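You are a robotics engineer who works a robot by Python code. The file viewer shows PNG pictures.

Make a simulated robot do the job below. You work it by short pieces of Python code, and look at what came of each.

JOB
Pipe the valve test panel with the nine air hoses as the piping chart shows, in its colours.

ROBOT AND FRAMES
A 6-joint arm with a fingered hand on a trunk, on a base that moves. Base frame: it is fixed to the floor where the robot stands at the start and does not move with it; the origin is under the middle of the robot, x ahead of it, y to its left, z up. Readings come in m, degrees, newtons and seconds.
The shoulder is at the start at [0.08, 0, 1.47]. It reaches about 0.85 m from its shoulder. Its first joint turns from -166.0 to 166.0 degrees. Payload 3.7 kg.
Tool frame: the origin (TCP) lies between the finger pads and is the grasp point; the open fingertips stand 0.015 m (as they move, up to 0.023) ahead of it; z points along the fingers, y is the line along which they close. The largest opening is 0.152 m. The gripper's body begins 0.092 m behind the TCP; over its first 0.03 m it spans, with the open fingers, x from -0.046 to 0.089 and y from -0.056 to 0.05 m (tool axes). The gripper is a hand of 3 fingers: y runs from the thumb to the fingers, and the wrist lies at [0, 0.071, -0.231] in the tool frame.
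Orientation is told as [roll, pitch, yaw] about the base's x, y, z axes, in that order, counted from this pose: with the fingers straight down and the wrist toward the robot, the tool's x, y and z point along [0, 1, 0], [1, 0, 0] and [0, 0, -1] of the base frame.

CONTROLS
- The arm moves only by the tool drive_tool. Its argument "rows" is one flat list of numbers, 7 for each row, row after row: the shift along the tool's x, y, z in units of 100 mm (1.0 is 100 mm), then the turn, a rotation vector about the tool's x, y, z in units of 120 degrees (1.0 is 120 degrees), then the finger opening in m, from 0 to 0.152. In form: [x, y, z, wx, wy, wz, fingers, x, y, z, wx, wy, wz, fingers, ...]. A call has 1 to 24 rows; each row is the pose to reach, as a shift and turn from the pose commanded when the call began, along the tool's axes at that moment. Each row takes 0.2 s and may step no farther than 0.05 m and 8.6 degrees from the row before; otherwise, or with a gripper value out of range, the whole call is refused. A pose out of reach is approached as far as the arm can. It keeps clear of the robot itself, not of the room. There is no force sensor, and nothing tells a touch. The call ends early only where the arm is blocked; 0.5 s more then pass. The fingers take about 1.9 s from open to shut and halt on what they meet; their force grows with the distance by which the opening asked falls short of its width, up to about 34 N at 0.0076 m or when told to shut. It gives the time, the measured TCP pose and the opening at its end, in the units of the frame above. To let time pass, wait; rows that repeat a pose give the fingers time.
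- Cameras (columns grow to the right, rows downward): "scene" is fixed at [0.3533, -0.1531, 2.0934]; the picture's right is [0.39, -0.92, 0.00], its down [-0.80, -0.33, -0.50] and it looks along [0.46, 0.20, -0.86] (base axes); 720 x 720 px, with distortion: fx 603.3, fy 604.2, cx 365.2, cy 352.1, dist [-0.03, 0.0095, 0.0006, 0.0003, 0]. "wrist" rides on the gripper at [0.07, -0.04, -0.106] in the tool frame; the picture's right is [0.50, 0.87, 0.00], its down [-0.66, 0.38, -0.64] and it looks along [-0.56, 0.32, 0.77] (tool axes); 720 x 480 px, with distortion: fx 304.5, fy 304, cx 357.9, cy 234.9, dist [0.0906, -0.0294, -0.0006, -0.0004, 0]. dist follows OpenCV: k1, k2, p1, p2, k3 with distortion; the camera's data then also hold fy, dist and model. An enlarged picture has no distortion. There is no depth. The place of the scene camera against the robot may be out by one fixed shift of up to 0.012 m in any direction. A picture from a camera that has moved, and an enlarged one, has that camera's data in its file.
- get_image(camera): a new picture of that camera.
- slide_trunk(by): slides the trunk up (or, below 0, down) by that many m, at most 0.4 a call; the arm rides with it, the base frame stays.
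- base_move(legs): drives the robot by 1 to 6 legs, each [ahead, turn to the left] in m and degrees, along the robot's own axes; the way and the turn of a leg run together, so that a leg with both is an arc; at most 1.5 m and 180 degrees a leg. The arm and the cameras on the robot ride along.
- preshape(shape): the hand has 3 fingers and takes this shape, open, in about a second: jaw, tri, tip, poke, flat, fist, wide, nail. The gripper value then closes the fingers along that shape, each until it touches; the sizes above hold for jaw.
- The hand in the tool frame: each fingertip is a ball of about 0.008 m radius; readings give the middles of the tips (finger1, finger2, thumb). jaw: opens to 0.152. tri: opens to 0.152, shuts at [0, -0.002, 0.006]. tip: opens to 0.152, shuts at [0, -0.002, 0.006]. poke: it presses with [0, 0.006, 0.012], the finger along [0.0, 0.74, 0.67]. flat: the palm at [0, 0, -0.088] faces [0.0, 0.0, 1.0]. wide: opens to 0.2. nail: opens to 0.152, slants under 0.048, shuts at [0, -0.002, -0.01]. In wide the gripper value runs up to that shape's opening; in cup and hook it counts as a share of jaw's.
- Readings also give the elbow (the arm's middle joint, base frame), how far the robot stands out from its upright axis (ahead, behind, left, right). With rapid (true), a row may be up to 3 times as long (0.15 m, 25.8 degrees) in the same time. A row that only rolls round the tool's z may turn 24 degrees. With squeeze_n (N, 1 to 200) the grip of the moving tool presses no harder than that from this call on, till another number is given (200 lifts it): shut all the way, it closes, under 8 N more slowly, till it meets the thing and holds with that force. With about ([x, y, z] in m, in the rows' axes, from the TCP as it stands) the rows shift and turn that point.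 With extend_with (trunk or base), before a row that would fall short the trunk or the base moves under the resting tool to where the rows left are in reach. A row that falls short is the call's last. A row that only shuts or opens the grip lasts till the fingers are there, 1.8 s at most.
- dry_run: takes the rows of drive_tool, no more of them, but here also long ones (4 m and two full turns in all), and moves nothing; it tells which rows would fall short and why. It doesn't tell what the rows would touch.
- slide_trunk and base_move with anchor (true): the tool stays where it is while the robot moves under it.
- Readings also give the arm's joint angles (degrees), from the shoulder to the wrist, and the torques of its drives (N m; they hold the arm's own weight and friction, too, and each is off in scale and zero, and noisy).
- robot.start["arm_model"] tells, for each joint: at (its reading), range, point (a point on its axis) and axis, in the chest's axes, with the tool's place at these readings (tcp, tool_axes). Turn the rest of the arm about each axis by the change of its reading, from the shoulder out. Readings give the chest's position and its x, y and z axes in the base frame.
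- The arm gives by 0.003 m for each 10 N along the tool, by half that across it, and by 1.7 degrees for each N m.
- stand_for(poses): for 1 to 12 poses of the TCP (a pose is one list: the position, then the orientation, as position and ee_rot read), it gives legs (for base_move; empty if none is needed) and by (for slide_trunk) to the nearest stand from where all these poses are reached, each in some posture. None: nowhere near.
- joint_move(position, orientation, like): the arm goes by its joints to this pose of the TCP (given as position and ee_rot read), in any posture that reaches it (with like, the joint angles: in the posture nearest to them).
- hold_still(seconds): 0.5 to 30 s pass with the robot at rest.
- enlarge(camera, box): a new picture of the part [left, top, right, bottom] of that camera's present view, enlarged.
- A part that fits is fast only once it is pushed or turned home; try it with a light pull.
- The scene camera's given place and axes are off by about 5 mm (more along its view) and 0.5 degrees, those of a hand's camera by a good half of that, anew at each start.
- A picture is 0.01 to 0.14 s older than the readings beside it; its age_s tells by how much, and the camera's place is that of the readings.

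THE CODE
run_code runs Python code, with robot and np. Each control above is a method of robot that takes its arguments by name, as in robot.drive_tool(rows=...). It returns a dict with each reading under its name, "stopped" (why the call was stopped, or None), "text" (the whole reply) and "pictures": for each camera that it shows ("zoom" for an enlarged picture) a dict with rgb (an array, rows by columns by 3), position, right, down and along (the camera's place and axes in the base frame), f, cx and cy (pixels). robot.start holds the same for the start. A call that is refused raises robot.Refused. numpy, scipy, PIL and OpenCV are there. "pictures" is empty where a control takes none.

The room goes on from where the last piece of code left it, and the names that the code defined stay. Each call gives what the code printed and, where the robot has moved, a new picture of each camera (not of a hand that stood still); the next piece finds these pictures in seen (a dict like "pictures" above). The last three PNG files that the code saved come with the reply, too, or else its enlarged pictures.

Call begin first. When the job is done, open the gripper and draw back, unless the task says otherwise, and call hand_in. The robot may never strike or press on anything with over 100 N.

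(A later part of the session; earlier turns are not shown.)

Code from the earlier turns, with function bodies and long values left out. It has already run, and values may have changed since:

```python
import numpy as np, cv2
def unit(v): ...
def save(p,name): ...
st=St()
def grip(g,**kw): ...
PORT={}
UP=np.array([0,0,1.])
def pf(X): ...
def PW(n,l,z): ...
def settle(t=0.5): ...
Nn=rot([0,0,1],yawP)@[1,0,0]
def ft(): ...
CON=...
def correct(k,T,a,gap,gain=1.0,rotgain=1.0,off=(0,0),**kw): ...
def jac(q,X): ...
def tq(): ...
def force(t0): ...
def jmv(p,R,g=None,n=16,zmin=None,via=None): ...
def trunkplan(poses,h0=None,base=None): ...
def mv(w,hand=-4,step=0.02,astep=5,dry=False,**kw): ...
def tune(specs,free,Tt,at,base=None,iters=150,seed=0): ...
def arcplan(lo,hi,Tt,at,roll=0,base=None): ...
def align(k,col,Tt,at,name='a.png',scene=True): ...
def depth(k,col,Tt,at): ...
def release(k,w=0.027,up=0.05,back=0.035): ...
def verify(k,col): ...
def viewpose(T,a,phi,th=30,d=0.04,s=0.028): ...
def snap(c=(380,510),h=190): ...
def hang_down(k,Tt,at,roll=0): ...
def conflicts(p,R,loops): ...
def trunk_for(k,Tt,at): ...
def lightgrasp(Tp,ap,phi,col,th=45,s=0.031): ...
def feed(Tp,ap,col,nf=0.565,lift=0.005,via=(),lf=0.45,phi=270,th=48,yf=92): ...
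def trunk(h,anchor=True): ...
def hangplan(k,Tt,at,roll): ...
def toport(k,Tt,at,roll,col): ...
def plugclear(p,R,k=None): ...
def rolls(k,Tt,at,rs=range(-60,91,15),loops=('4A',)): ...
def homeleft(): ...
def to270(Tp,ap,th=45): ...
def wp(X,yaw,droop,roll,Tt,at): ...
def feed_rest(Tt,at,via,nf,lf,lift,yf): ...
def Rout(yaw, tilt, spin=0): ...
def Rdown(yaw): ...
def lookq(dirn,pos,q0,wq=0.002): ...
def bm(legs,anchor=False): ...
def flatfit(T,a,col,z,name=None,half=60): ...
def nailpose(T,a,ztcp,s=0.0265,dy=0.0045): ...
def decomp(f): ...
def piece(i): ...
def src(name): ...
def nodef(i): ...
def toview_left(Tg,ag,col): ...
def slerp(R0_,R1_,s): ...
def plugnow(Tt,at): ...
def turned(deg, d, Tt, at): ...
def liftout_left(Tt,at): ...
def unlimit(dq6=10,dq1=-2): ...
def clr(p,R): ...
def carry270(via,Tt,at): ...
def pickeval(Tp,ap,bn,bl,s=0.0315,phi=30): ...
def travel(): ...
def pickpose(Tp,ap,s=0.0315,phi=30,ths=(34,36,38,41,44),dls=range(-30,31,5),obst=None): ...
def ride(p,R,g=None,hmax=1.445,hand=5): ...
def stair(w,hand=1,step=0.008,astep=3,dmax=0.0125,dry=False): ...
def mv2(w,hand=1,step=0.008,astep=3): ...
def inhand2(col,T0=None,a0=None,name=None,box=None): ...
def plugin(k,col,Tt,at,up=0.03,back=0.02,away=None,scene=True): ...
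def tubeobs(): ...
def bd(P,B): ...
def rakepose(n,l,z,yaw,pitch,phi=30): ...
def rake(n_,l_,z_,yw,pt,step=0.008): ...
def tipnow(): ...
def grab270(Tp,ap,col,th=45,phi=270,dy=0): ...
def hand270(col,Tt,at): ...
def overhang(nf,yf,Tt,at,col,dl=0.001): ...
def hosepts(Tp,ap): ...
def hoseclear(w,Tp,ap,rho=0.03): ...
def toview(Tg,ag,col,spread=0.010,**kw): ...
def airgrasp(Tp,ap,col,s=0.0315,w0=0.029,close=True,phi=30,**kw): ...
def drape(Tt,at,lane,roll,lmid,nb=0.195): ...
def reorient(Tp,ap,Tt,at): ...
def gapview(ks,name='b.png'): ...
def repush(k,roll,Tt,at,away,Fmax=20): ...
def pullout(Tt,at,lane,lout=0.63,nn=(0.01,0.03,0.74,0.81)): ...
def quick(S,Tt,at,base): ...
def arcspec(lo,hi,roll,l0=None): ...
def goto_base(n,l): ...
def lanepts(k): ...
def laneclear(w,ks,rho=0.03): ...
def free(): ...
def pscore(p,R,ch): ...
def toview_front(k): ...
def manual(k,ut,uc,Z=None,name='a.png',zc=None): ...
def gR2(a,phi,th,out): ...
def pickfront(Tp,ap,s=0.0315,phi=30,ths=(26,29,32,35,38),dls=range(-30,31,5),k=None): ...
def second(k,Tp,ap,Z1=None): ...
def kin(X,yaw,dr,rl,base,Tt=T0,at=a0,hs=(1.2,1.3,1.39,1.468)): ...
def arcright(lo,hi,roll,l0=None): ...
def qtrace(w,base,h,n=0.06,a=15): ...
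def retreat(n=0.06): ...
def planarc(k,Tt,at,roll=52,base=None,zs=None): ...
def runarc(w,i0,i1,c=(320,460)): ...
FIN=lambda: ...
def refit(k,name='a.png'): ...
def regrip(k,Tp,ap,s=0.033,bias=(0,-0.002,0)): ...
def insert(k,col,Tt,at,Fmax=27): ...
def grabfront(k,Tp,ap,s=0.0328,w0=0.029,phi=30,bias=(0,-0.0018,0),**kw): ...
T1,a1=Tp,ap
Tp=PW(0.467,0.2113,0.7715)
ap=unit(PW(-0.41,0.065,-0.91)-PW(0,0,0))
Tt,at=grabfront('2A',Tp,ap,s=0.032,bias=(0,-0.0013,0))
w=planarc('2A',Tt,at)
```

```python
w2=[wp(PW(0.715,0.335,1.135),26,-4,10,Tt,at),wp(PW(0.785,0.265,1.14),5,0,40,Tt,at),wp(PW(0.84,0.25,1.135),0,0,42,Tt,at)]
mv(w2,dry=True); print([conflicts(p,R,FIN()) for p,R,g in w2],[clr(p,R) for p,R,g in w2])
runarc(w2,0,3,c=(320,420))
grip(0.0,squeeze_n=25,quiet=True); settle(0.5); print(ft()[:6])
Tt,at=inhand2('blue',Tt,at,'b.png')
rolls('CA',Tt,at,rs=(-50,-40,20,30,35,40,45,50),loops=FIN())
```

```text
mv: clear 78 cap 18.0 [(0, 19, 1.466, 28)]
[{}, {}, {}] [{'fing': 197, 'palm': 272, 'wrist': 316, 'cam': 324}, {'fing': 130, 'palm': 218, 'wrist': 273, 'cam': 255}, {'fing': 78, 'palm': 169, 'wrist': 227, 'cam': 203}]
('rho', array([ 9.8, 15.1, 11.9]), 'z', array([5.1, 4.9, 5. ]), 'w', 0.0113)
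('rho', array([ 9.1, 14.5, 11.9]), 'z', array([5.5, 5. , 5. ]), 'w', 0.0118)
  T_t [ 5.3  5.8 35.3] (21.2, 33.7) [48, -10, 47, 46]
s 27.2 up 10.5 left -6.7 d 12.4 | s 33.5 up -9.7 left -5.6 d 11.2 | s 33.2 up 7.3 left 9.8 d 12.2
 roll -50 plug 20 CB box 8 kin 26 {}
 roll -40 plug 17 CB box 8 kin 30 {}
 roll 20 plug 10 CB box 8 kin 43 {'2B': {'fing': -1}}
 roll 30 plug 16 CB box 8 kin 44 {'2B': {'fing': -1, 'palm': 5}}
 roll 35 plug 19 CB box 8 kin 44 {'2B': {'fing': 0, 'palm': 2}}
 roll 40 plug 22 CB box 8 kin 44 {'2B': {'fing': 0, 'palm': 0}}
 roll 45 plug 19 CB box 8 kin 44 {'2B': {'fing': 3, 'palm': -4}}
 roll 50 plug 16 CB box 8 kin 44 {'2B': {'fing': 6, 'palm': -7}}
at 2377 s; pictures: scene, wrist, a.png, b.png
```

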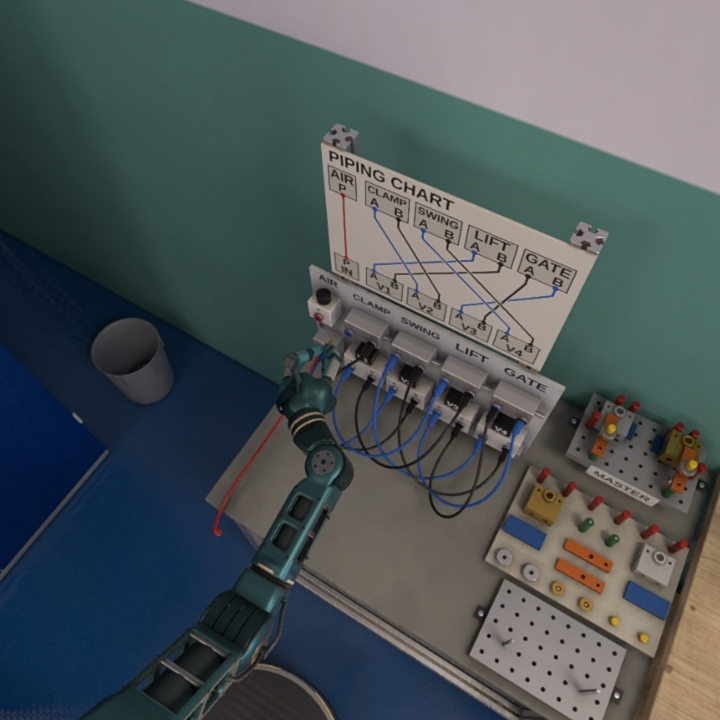

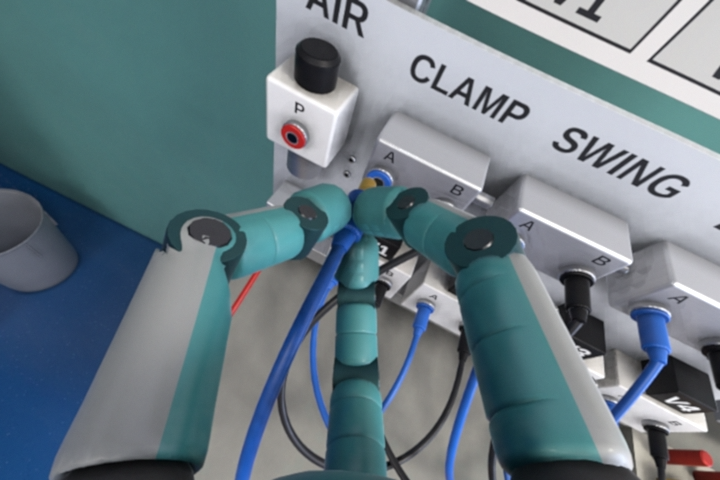

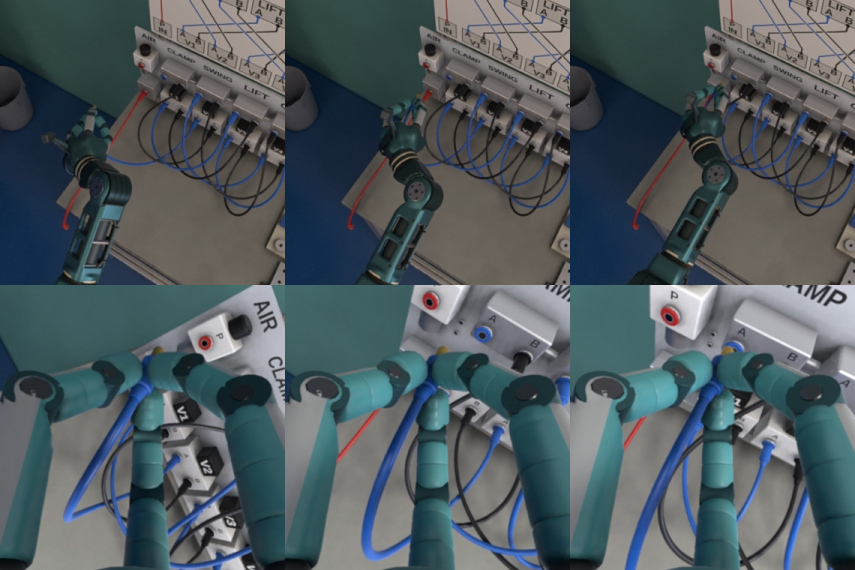

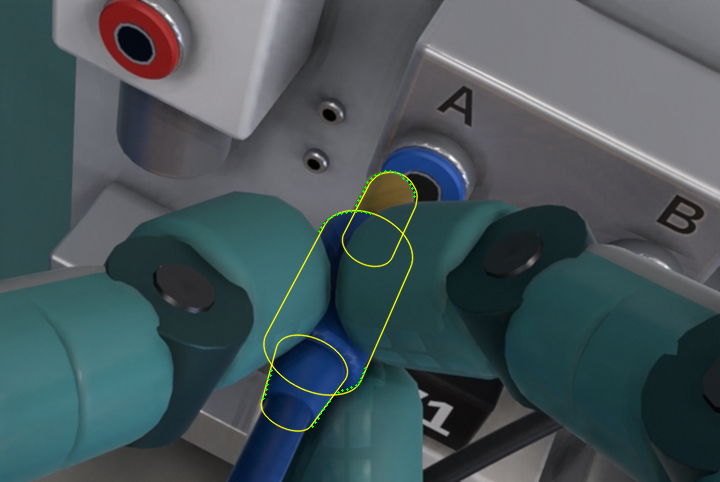

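```python
mv([wp(PORT['CA']-Nn*0.028,0,0,45,Tt,at)],step=0.012)
ok=plugin('CA','blue',Tt,at); print(ok)
```

```text
trunk for CA 1.17 28 [ -3.  56.   0.  68.  65. -58.  63.]
fit n [(63, 148)] med res 0.26 {}
  CA tip n-28.7 l3.33 z-2.24 yaw 3.1 pitch -2.8 | hand [ 3.4  4.1 35.2] (17.1, 34.3) edges [60, 36] ['AIR', 'CA'] [-0.8 -0.1 -0.7]
  CA tip n-12.4 l-0.17 z0.65 yaw -0.5 pitch 1.1 | hand [ 3.9  4.1 34.9] (18.1, 32.3) edges [60, 37] ['AIR', 'CA'] [-0.5 -0.1 -1.1]
  CA tip n-5.3 l-0.83 z0.49 yaw -1.4 pitch 2.0 | hand [ 4.3  4.4 35.1] (20.4, 31.1) edges [66, 39] ['AIR', 'CA'] [ 0.3  0.2 -1. ]
  CA tip n-5.6 l-0.42 z-0.36 yaw -0.9 pitch 1.4 | hand [ 4.6  4.5 35. ] (20.9, 30.8) edges [67, 37] ['AIR', 'CA'] [ 0.2 -0.6 -0.4]
  cmd:arm/force 7.0:5.5/2N(0.1,1.3|0.0,0.1) 12.0:10.8/5N(-0.6,1.0|-0.0,0.0) 18.0:13.0/11N(-0.1,1.7|0.3,0.1) 20.5:16.2/9N(-1.3,1.3|-0.1,0.0) 22.5:16.6/11N(-1.3,1.3|-0.1,0.0) 24.5:16.7/13N(-1.2,1.3|-0.2,-0.0) 12.2:15.6/-9N(-1.2,1.0|-0.3,-0.2) 26.5:17.5/15N(-1.1,1.7|0.0,-0.2) SEATED
fit lost
  verify CA [14.6  0.   0. ] 0
True
at 2406 s; pictures: scene, wrist, a.png, b.png
```

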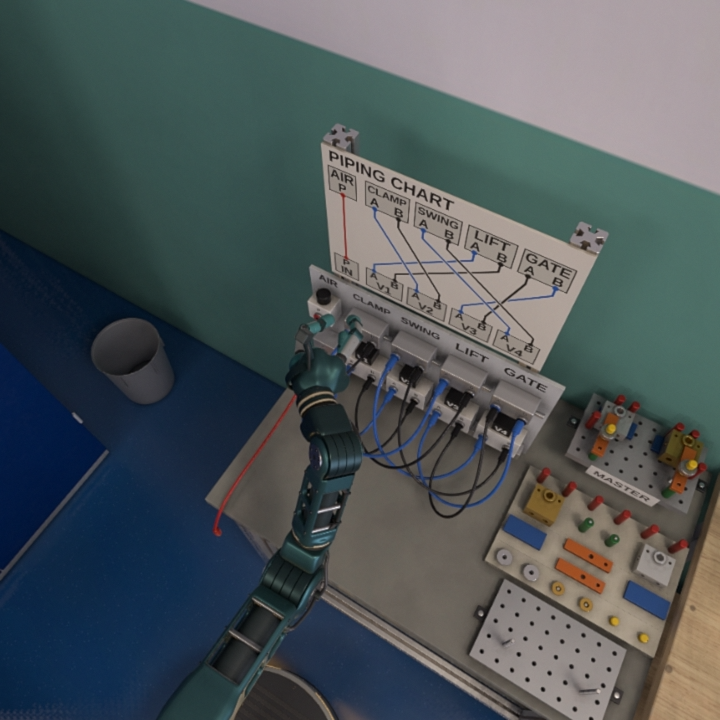

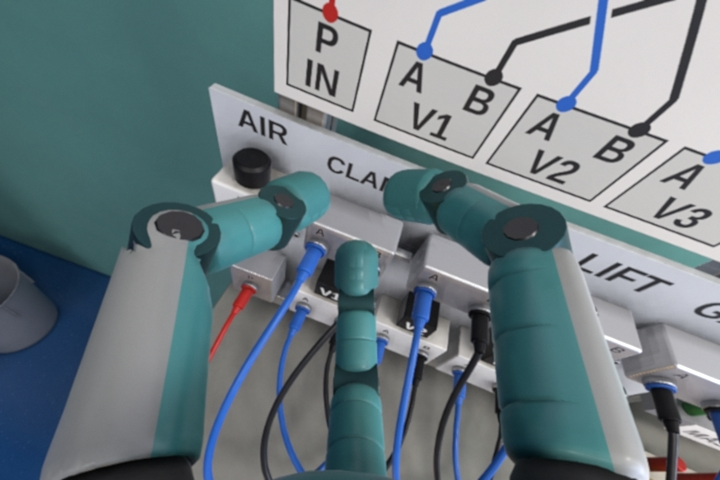

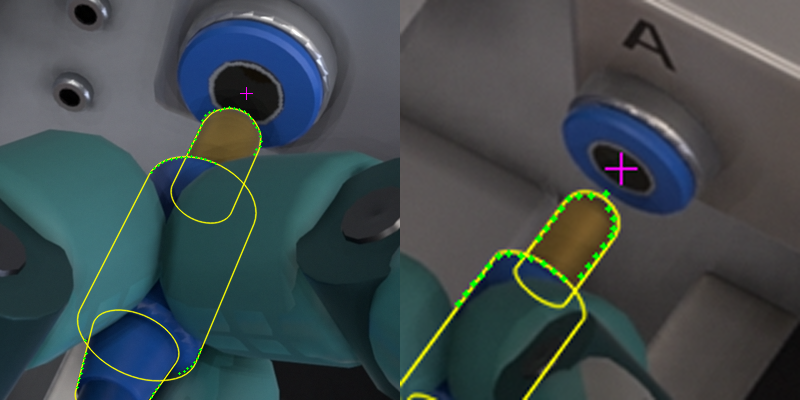

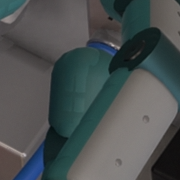

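```python
mv([(st.cp+UP*0.03-Nn*0.06,None,None)],step=0.025)
travel(); v=verify('CA','blue')
goto_base(0.062,0.235); print(pf(np.array(st.r['chest position'])))
save(v,'b.png')
Tp,ap=toview_front('P'); Tp,ap=refit('P')
```

```text
travel [[0.78, 0.21, 1.51], [0.78, 0.16, 1.4], [0.75, 0.13, 1.3], [0.71, 0.11, 1.2], [0.63, 0.1, 1.11]]
  verify CA [16.  -0.6 -0. ] 44
travel [[0.6, 0.09, 1.07], [0.6, 0.09, 1.08], [0.6, 0.09, 1.08], [0.6, 0.09, 1.08], [0.6, 0.09, 1.08]]
base [0.0805 0.2383 1.4649] [0.1117, 0.2251, -7.0] None tcp [0.6226 0.2464 1.0762]
base [0.0581 0.2367 1.465 ] [0.0955, 0.2306, -7.5] None tcp [0.6003 0.2454 1.0778]
[0.0581 0.2367 1.465 ]
high 15.852707687402049
jmv {'m': 15.6, 'jump': 2.9, 'hand': 100.0, 'arm': 316.0, 'q': [-34.0, -9.0, 0.0, 115.0, -47.0, -98.0, -90.0], 'q5': 97.6} z [1.07 1.04 1.01 0.98 0.95 0.94] n [0.59 0.57 0.54 0.5  0.46 0.42]
{}
{'P': 18}
fit n [(41, 121)] med res 0.45 {}
plug [0.4805 0.3393 0.7618] yaw 163.1 droop 77.1
fit n [(112, 112)] med res 0.34 {}
fit n [(112, 112)] med res 0.34 {}
fit n [(61, 115)] med res 1.08 {}
plug [0.4795 0.3371 0.7652] yaw 44.9 droop 89.3 112
at 2436 s; pictures: scene, wrist, b.png, a.png
```

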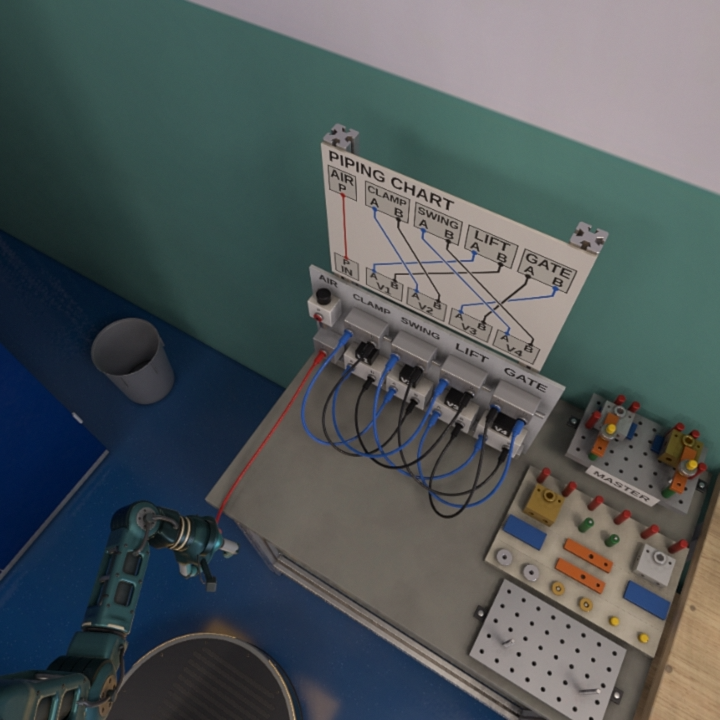

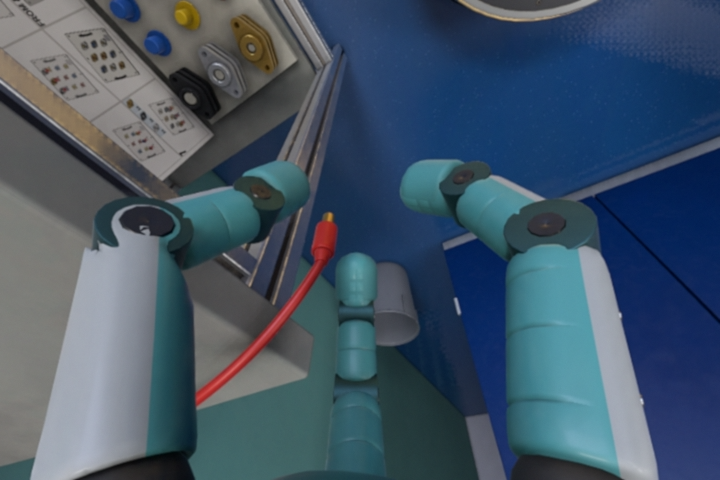

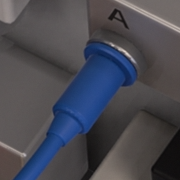

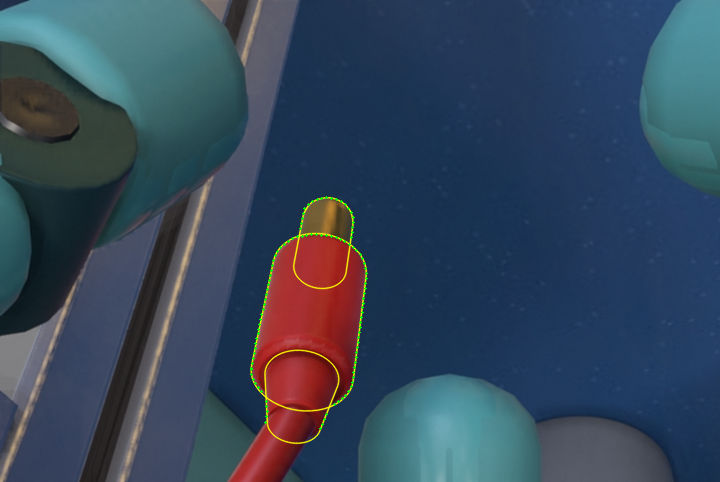

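```python
T1,a1=Tp,ap
Tp,ap=second('P',Tp,ap)
Tp=T1+(Tp-T1)*0.3; ap=unit(ap+2*a1)
assert np.linalg.norm(Tp-T1)<0.003
Tt,at=grabfront('P',Tp,ap)
```

```text
pick th 32 dyaw 0 clear 13.5 margin 27.0 neigh 99
fit n [(86, 157)] med res 0.19 {}
fit n [(60, 113), (114, 154)] med res 1.31 {}
single [0.4795 0.3407 0.764 ] [-0.0055 -0.0034 -1.    ] both [0.4838 0.343  0.7602] [-0.036  -0.0145 -0.9992]
pick th 32 dyaw 0 clear 11.7 margin 28.1 neigh 99
fit n [(77, 141)] med res 0.14 {}
  centre err [ 0.3375  1.2854 -1.8008] (31.7, 29.8) track [ 0.125  -0.3787 -1.4599]
fit n [(87, 140)] med res 0.20 {}
  centre err [0.0498 0.4998 0.3393] (31.0, 29.5) track [ 0.8277  0.022  -0.1469]
s 19.8 up -16.6 left -12.1 d 20.6 | s 38.7 up -5.5 left 23.0 d 23.7 | s 37.4 up 19.9 left -8.6 d 21.7
('rho', array([12.2, 13.8, 10.9]), 'z', array([5.4, 6.2, 6. ]), 'w', 0.0097, 'h', array([-60.2, -51.2, -51.4]))
  T_t [ 7.3  9.2 35.3] (21.7, 39.1) [31, 31, 29, 30]
s 27.6 up -12.5 left 0.9 d 12.5 | s 32.9 up 8.4 left 7.6 d 11.3 | s 34.1 up 0.9 left -12.5 d 12.5
at 2444 s; pictures: scene, wrist, a.png, b.png
```

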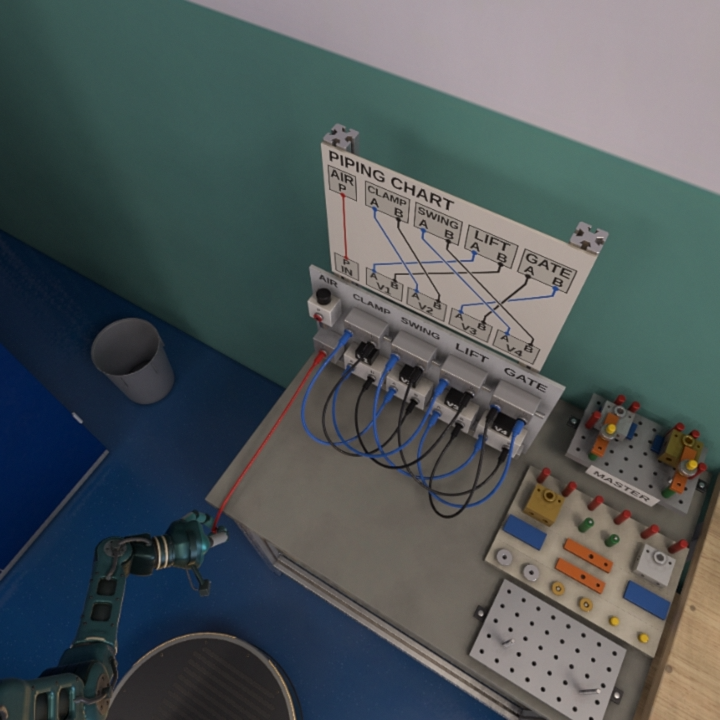

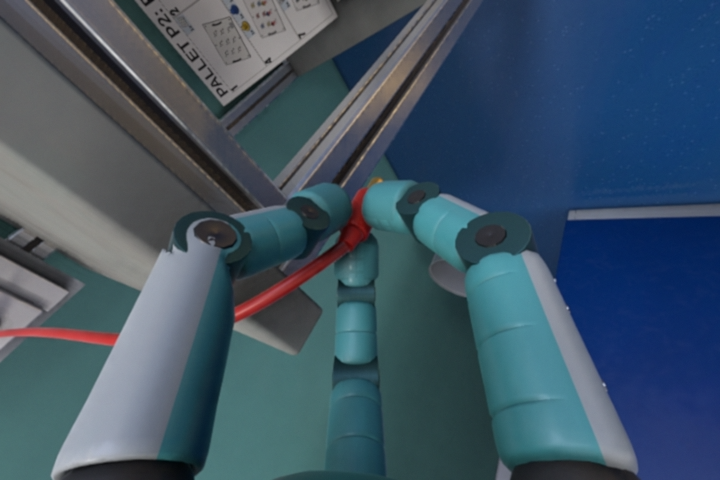

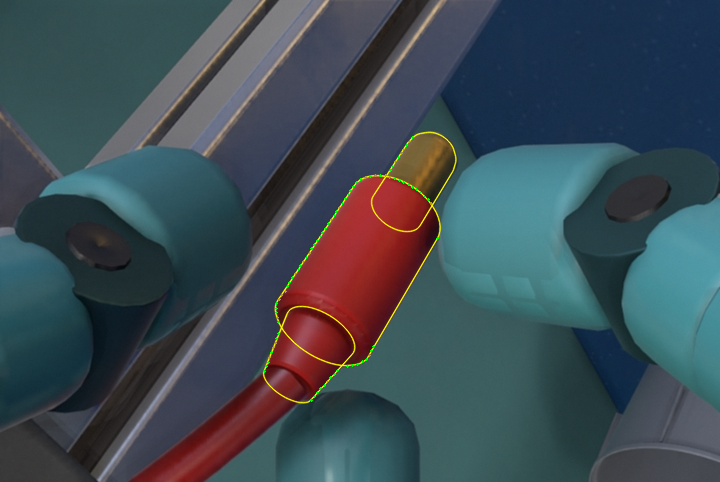

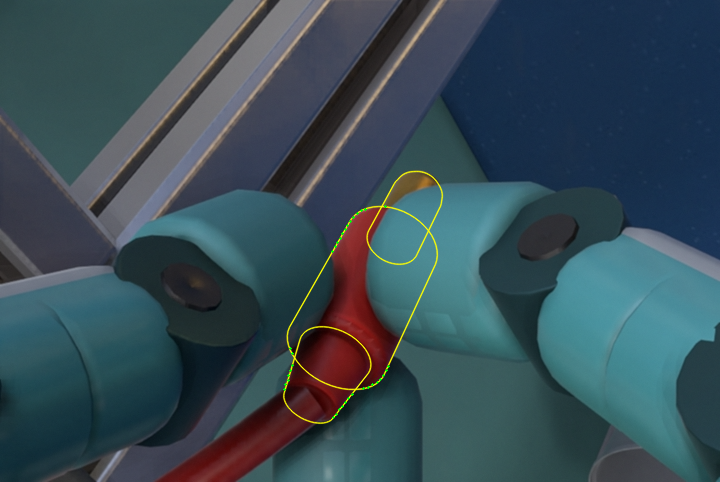

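```python
Tp=PW(0.4797,0.340,0.764)
Tt,at=regrip('P',Tp,ap,bias=(0.0004,-0.0026,0))
```

```text
fit n [(77, 141)] med res 0.18 {}
  centre err [ 0.0987  2.0604 -1.1692] (31.5, 28.7) track [-0.3463 -0.2458 -1.3469]
fit n [(85, 140)] med res 0.18 {}
  centre err [0.8375 0.1299 0.1843] (30.5, 30.0) track [ 1.0538 -0.801  -0.7968]
fit n [(77, 140)] med res 0.17 {}
  centre err [0.5778 0.2433 0.3055] (30.7, 30.4) track [ 1.4585 -0.6542 -0.3107]
s 21.5 up -15.9 left 9.4 d 18.4 | s 38.4 up 17.7 left 16.0 d 23.8 | s 38.3 up 1.6 left -18.3 d 18.4
('rho', array([12.5, 10.6, 13.6]), 'z', array([5. , 5. , 4.8]), 'w', 0.013, 'h', array([-59.1, -50. , -48.9]))
  T_t [ 9.7  5.4 34.5] (20.3, 34.7) [49, 47, 51, 50]
s 27.1 up -11.1 left 3.4 d 11.6 | s 33.0 up 6.5 left 9.6 d 11.6 | s 34.4 up 5.0 left -11.4 d 12.5
at 2451 s; pictures: scene, wrist, a.png, b.png
```

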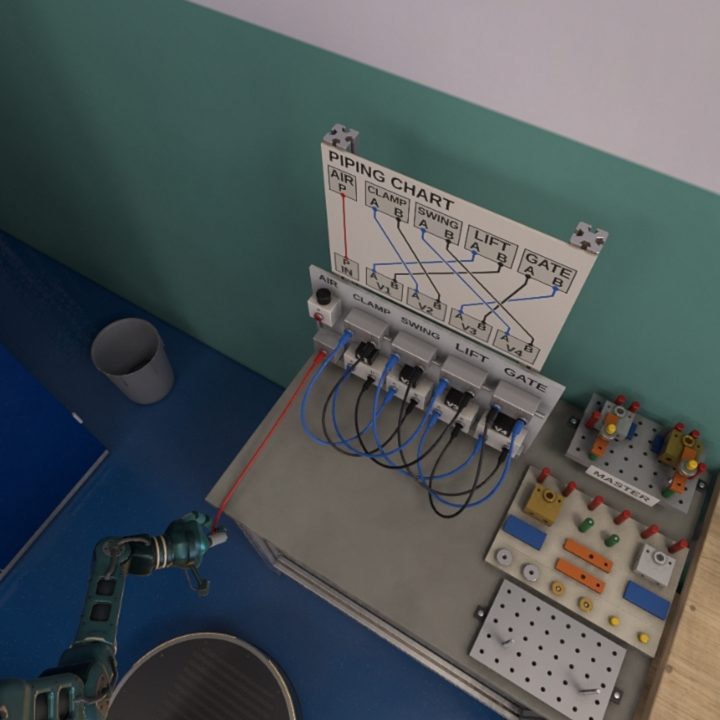

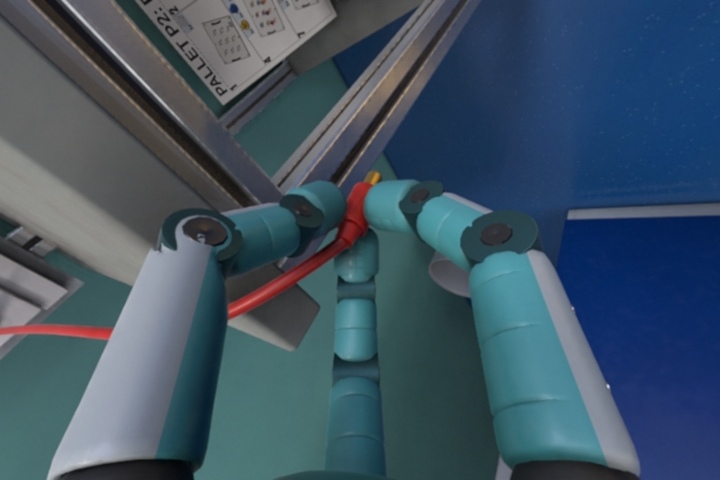

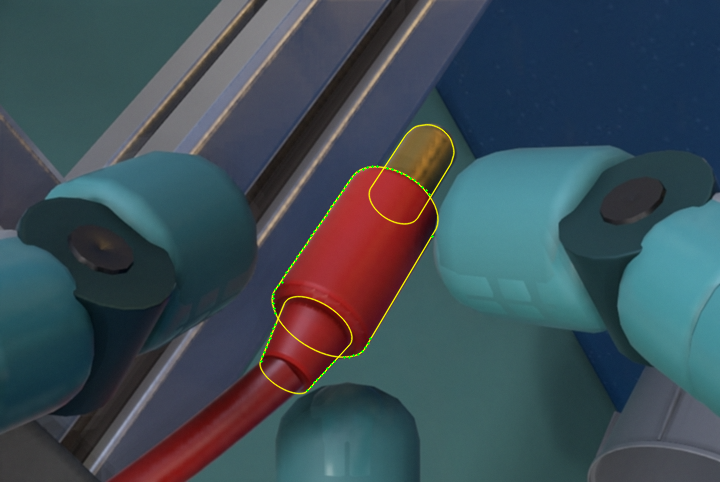

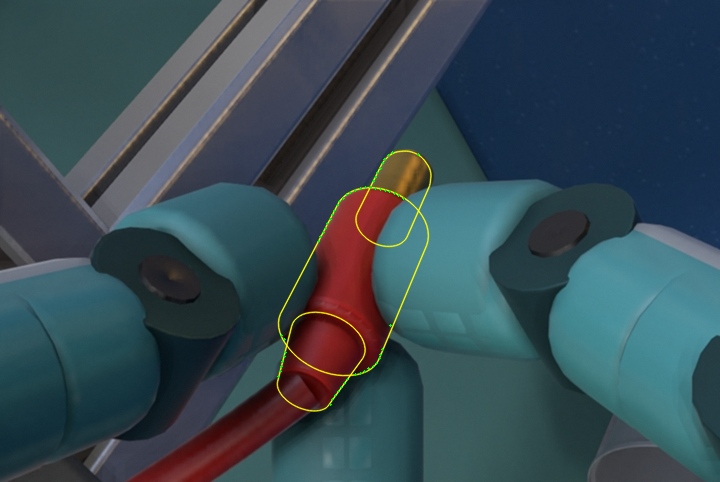

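```python
w=planarc('P',Tt,at)
runarc(w,0,5,c=(230,440))
```

```text
plug [0.4824 0.3407 0.7668] 8 78
tuned 21.6
[[  0.45   0.34   0.79 178.    80.96   3.  ]
 [  0.44   0.34   0.84 175.    50.   -10.14]
 [  0.46   0.42   0.93 166.03  31.   -58.7 ]
 [  0.55   0.55   0.99 109.15   9.69 -56.07]
 [  0.65   0.59   1.08  63.45  -2.63 -56.27]
 [  0.73   0.5    1.18  25.97  -2.72  21.82]
 [  0.77   0.39   1.19   9.42  -5.67  43.86]
 [  0.84   0.32   1.14   0.     0.    52.  ]]
mv: clear 20 cap 18.0 [(0, 69, 1.465, 20)]
{} [{}, {}, {}, {}, {}, {}, {}, {}] [31, 20, 24, 28, 44, 36, 50, 53]
('rho', array([13.1, 11.4, 14.1]), 'z', array([5.4, 5.6, 5.8]), 'w', 0.0124)
at 2463 s; pictures: scene, wrist, a.png
```

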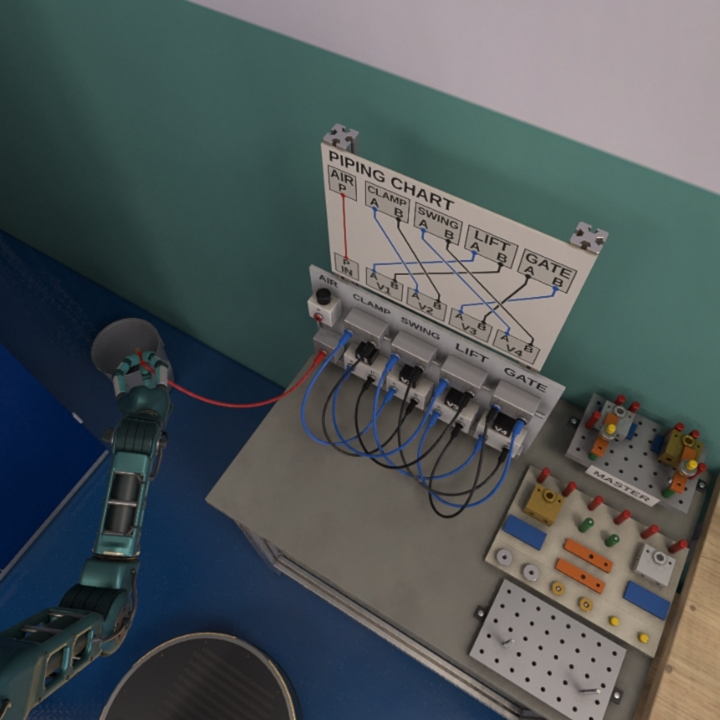

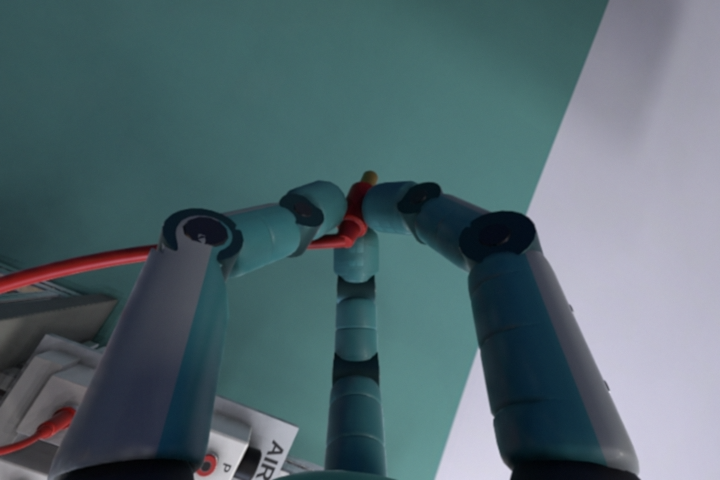

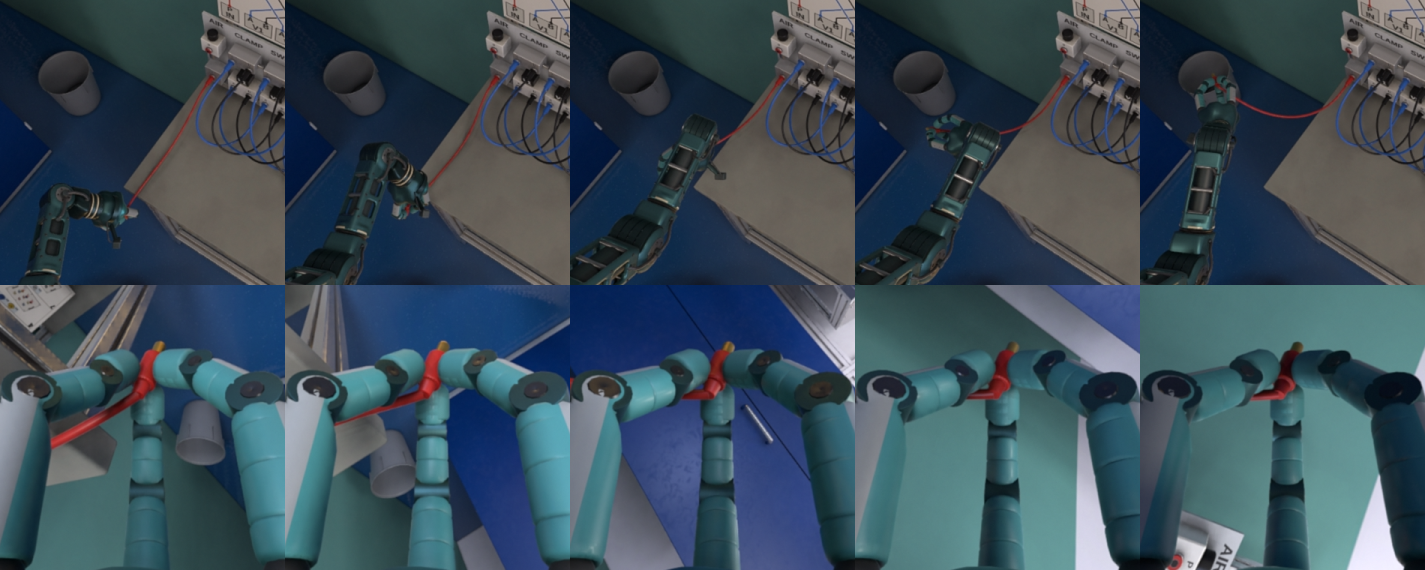

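```python
w2=[w[5],wp(PW(0.775,0.38,1.16),8,-3,44,Tt,at),wp(PW(0.835,0.322,1.11),0,0,50,Tt,at)]
mv(w2,dry=True); print([conflicts(p,R,FIN()) for p,R,g in w2],[clr(p,R) for p,R,g in w2], pf(PORT['AIR']))
runarc(w2,0,3,c=(260,400))
grip(0.0,squeeze_n=25,quiet=True); settle(0.5); print(ft()[:6])
Tt,at=inhand2('red',Tt,at,'b.png')
rolls('AIR',Tt,at,rs=(20,30,40,50,60),loops=FIN())
```

```text
mv: clear 76 cap 18.0 [(0, 29, 1.465, 33)]
[{}, {}, {}] [{'fing': 219, 'palm': 267, 'wrist': 305, 'cam': 336}, {'fing': 146, 'palm': 233, 'wrist': 280, 'cam': 271}, {'fing': 76, 'palm': 168, 'wrist': 229, 'cam': 195}] [0.8873 0.3237 1.0858]
('rho', array([13.1, 11.4, 14.1]), 'z', array([5.4, 5.6, 5.8]), 'w', 0.0124)
('rho', array([11.9, 10. , 13.2]), 'z', array([4.4, 4.9, 4.3]), 'w', 0.0126)
  T_t [ 8.   3.1 36.3] (17.6, 24.2) [30, 57, 56, 56]
s 29.4 up 8.4 left -9.8 d 12.9 | s 34.5 up -9.1 left -2.5 d 9.5 | s 34.7 up 5.7 left 10.7 d 12.1
 roll 20 plug 31 CA box 10 kin 47 {}
 roll 30 plug 37 CA box 10 kin 48 {}
 roll 40 plug 37 CA box 10 kin 49 {}
 roll 50 plug 30 CA box 10 kin 48 {}
 roll 60 plug 22 CA box 10 kin 44 {}
at 2471 s; pictures: scene, wrist, a.png, b.png
```

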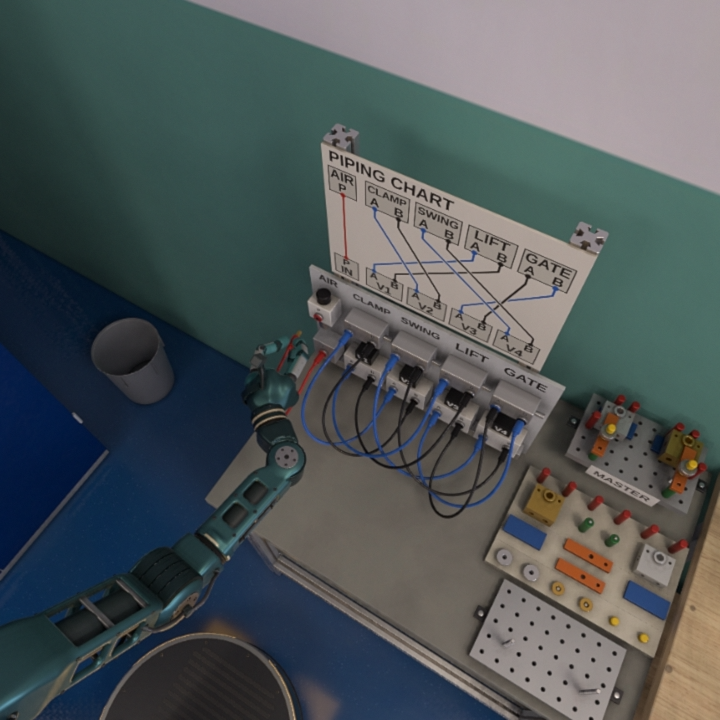

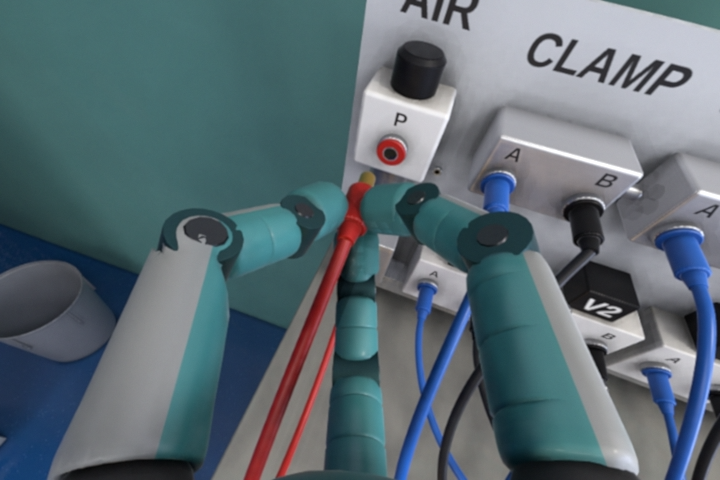

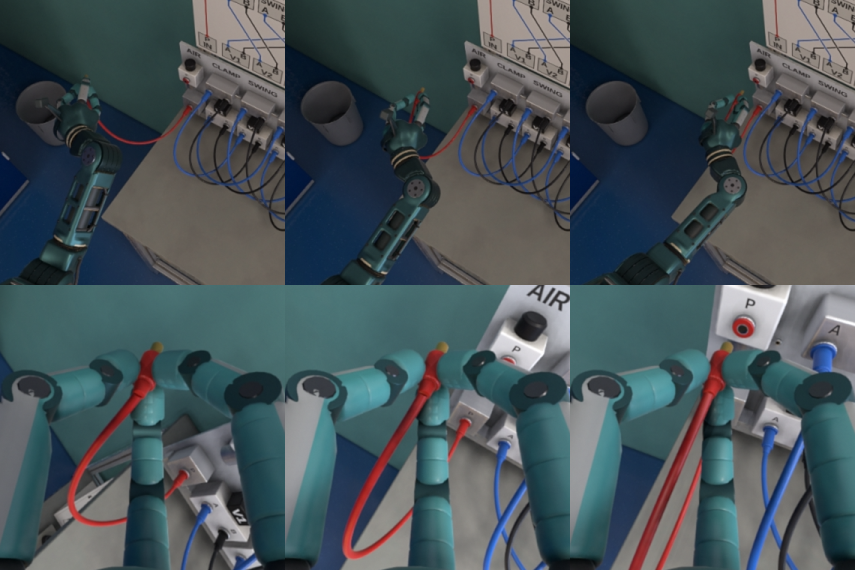

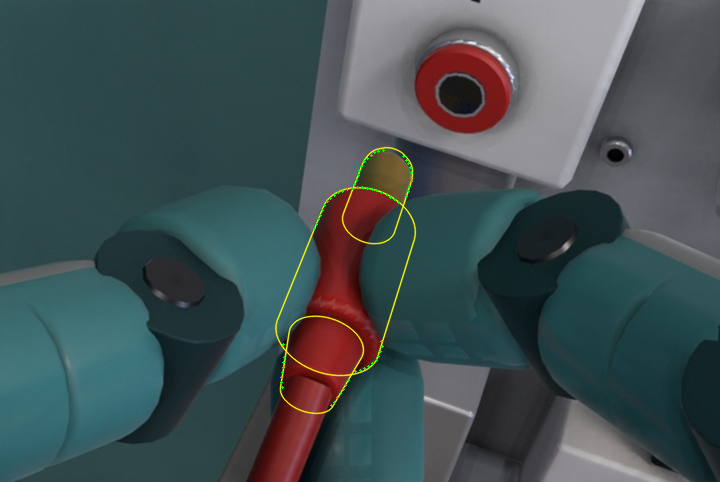

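```python
mv([wp(PORT['AIR']-Nn*0.028,0,0,50,Tt,at)],step=0.012)
ok=plugin('AIR','red',Tt,at,away=UP*0.11-Nn*0.04); print(ok)
```

```text
trunk for AIR 1.17 28 [  4.  53.   0.  72.  70. -58.  64.]
fit n [(81, 146)] med res 0.37 {}
  AIR tip n-28.9 l1.30 z-2.23 yaw 1.0 pitch -4.2 | hand [ 6.9  2.8 35.6] (14.4, 32.7) edges [82, 18] ['AIR'] [ 0.1 -0.2 -0.1]
  AIR tip n-14.1 l0.13 z0.60 yaw 0.0 pitch -0.1 | hand [ 7.   2.6 35.3] (14.5, 32.4) edges [82, 16] ['AIR'] [-0.4 -0.6 -0.1]
  AIR tip n-7.6 l-0.57 z1.20 yaw -0.1 pitch 0.8 | hand [ 7.8  2.3 33.9] (14.9, 32.0) edges [81, 16] ['AIR'] [-0.3 -0.5 -0.1]
  AIR tip n-5.7 l0.05 z-0.02 yaw -0.2 pitch 0.1 | hand [ 7.7  2.4 34. ] (14.7, 32.8) edges [82, 21] ['AIR'] [-0.9 -1.2 -0.1]
  cmd:arm/force 7.0:6.8/4N(-0.4,0.6|0.0,0.1) 12.0:11.1/7N(0.5,0.4|-0.0,0.1) 18.0:12.5/14N(0.4,0.6|0.1,0.3) 20.5:12.1/17N(0.1,0.8|0.2,-0.0) 22.5:16.4/12N(0.2,0.7|-0.0,-0.0) 24.5:16.4/15N(0.1,0.7|-0.0,0.0) 11.9:16.0/-5N(-0.1,0.6|-0.3,-0.1) 26.5:17.6/18N(-0.5,0.2|-0.3,0.2) SEATED
  verify AIR [14.4  0.1 -0. ] 15
True
at 2502 s; pictures: scene, wrist, a.png, b.png
```

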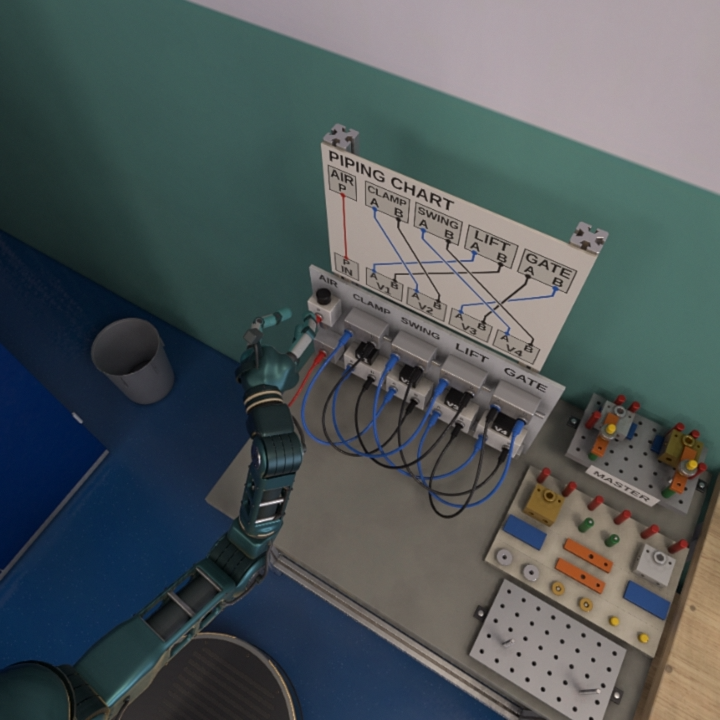

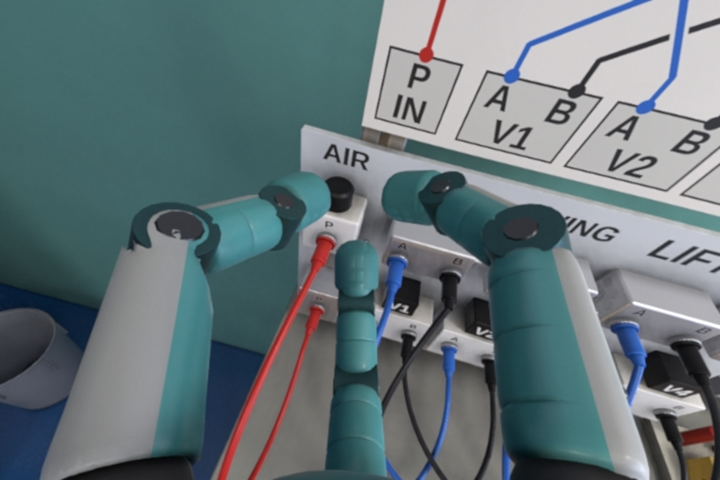

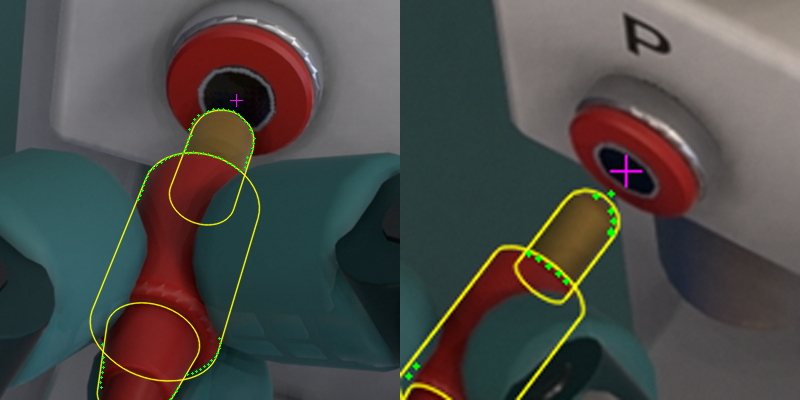

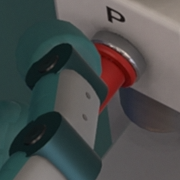

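```python
retreat(); src('verify'); src('gapview')
COL={}
for lo,(hi,c) in CON.items(): COL[lo]=c; COL[hi]=c
UPK=['AIR','CA','CB','SA','SB','LA','LB','GA','GB']; LOK=['P','1A','1B','2A','2B','3A','3B','4A','4B']
r1=[verify(k,COL[k]) for k in UPK]; r2=[verify(k,COL[k]) for k in LOK]
save(np.vstack([np.hstack(r1[:5]),np.hstack(r1[5:]+[r1[0]*0]),np.hstack(r2[:5]),np.hstack(r2[5:]+[r1[0]*0])]),'a.png')
```

```text
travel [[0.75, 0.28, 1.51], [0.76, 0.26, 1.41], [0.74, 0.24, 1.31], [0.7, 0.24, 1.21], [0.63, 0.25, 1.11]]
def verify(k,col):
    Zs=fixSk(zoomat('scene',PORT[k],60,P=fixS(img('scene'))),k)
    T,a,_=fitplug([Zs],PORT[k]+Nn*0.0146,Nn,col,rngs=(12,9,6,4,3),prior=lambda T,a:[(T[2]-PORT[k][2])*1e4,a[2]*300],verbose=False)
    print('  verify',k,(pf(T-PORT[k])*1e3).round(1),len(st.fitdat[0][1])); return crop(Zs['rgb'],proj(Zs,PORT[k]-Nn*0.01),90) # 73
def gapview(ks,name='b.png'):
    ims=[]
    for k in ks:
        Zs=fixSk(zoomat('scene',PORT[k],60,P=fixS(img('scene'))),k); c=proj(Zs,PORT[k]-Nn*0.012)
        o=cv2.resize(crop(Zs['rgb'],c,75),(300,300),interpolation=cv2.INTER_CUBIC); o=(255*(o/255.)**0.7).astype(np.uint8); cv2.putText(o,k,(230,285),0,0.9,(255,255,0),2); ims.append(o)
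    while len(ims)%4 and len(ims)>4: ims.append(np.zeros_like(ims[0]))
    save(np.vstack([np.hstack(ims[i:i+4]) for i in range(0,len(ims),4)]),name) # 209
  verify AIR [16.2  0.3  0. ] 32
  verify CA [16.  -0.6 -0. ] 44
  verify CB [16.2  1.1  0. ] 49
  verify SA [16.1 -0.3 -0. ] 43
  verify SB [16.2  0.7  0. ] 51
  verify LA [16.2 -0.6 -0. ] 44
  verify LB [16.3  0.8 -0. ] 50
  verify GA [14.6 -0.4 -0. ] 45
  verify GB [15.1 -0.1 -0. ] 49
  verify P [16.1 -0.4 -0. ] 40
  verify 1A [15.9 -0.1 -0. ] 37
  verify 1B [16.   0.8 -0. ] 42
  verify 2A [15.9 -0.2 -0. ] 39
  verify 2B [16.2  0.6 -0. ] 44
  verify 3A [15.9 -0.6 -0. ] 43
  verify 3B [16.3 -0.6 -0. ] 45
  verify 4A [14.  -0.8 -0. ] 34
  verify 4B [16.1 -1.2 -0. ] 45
at 2512 s; pictures: scene, wrist, a.png
```

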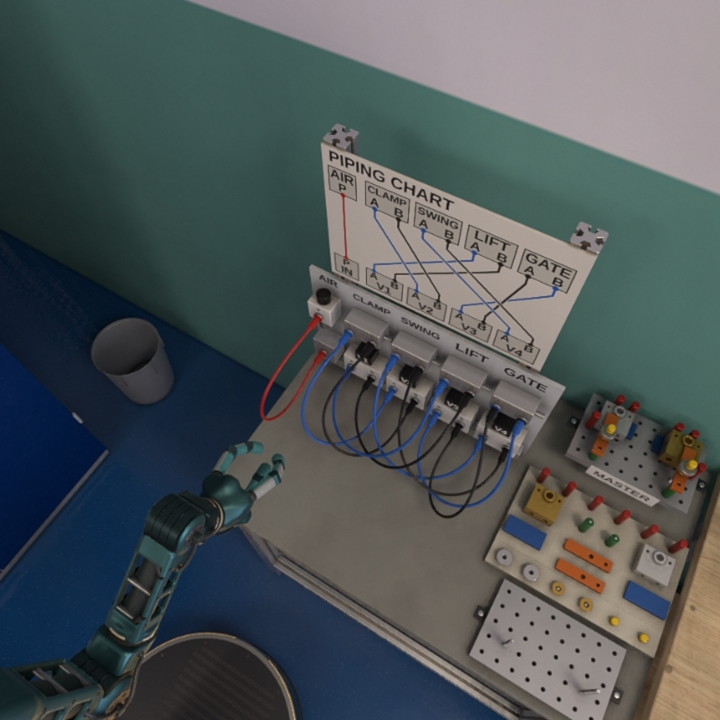

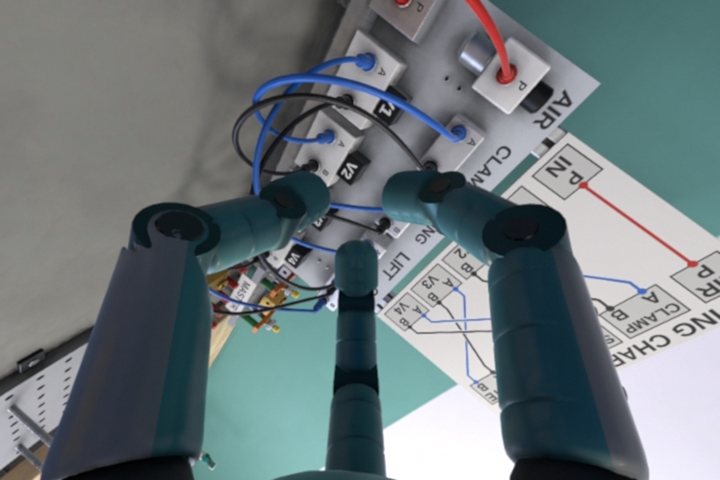

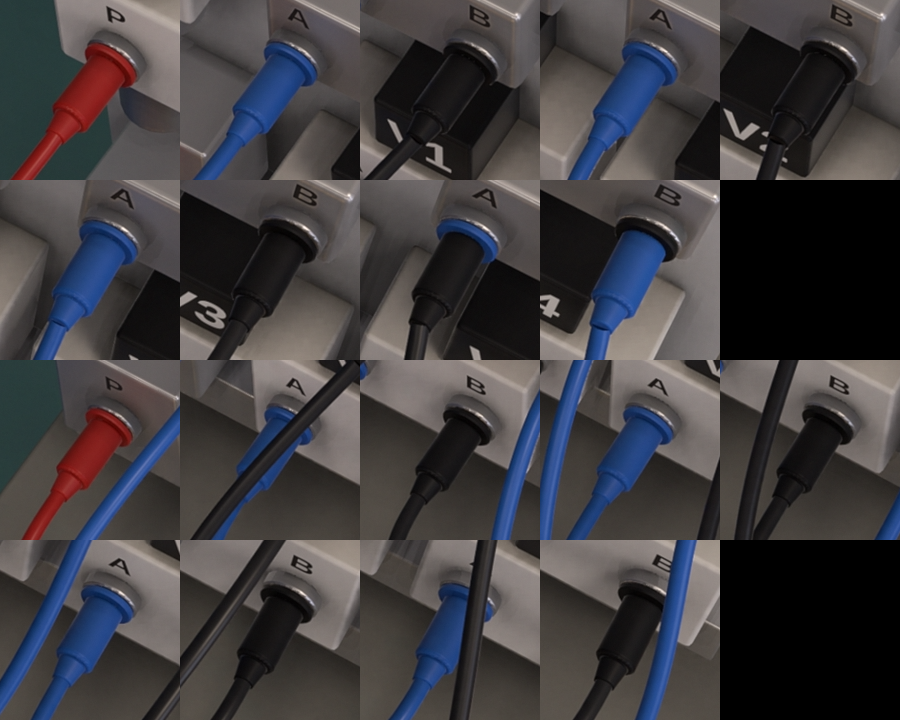

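```python
gapview(['LA','LB','GA','GB','3A','3B','4A','4B'],'a.png')
src('fixSk'); print({k:pf(PORT[k]).round(4).tolist() for k in UPK+LOK})
```

```text
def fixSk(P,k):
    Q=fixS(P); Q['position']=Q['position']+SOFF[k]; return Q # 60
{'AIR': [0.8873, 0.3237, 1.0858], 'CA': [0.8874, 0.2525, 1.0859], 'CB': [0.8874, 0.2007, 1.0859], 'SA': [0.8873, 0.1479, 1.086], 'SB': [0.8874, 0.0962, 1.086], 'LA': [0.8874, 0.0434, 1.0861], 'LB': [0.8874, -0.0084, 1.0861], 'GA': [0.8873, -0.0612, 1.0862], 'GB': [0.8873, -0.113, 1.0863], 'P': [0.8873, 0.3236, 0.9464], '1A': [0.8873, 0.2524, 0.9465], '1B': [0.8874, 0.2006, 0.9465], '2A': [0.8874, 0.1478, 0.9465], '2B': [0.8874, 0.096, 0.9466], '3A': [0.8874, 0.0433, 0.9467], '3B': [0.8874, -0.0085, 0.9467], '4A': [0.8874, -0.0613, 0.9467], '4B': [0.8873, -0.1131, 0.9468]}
at 2512 s; pictures: a.png
```

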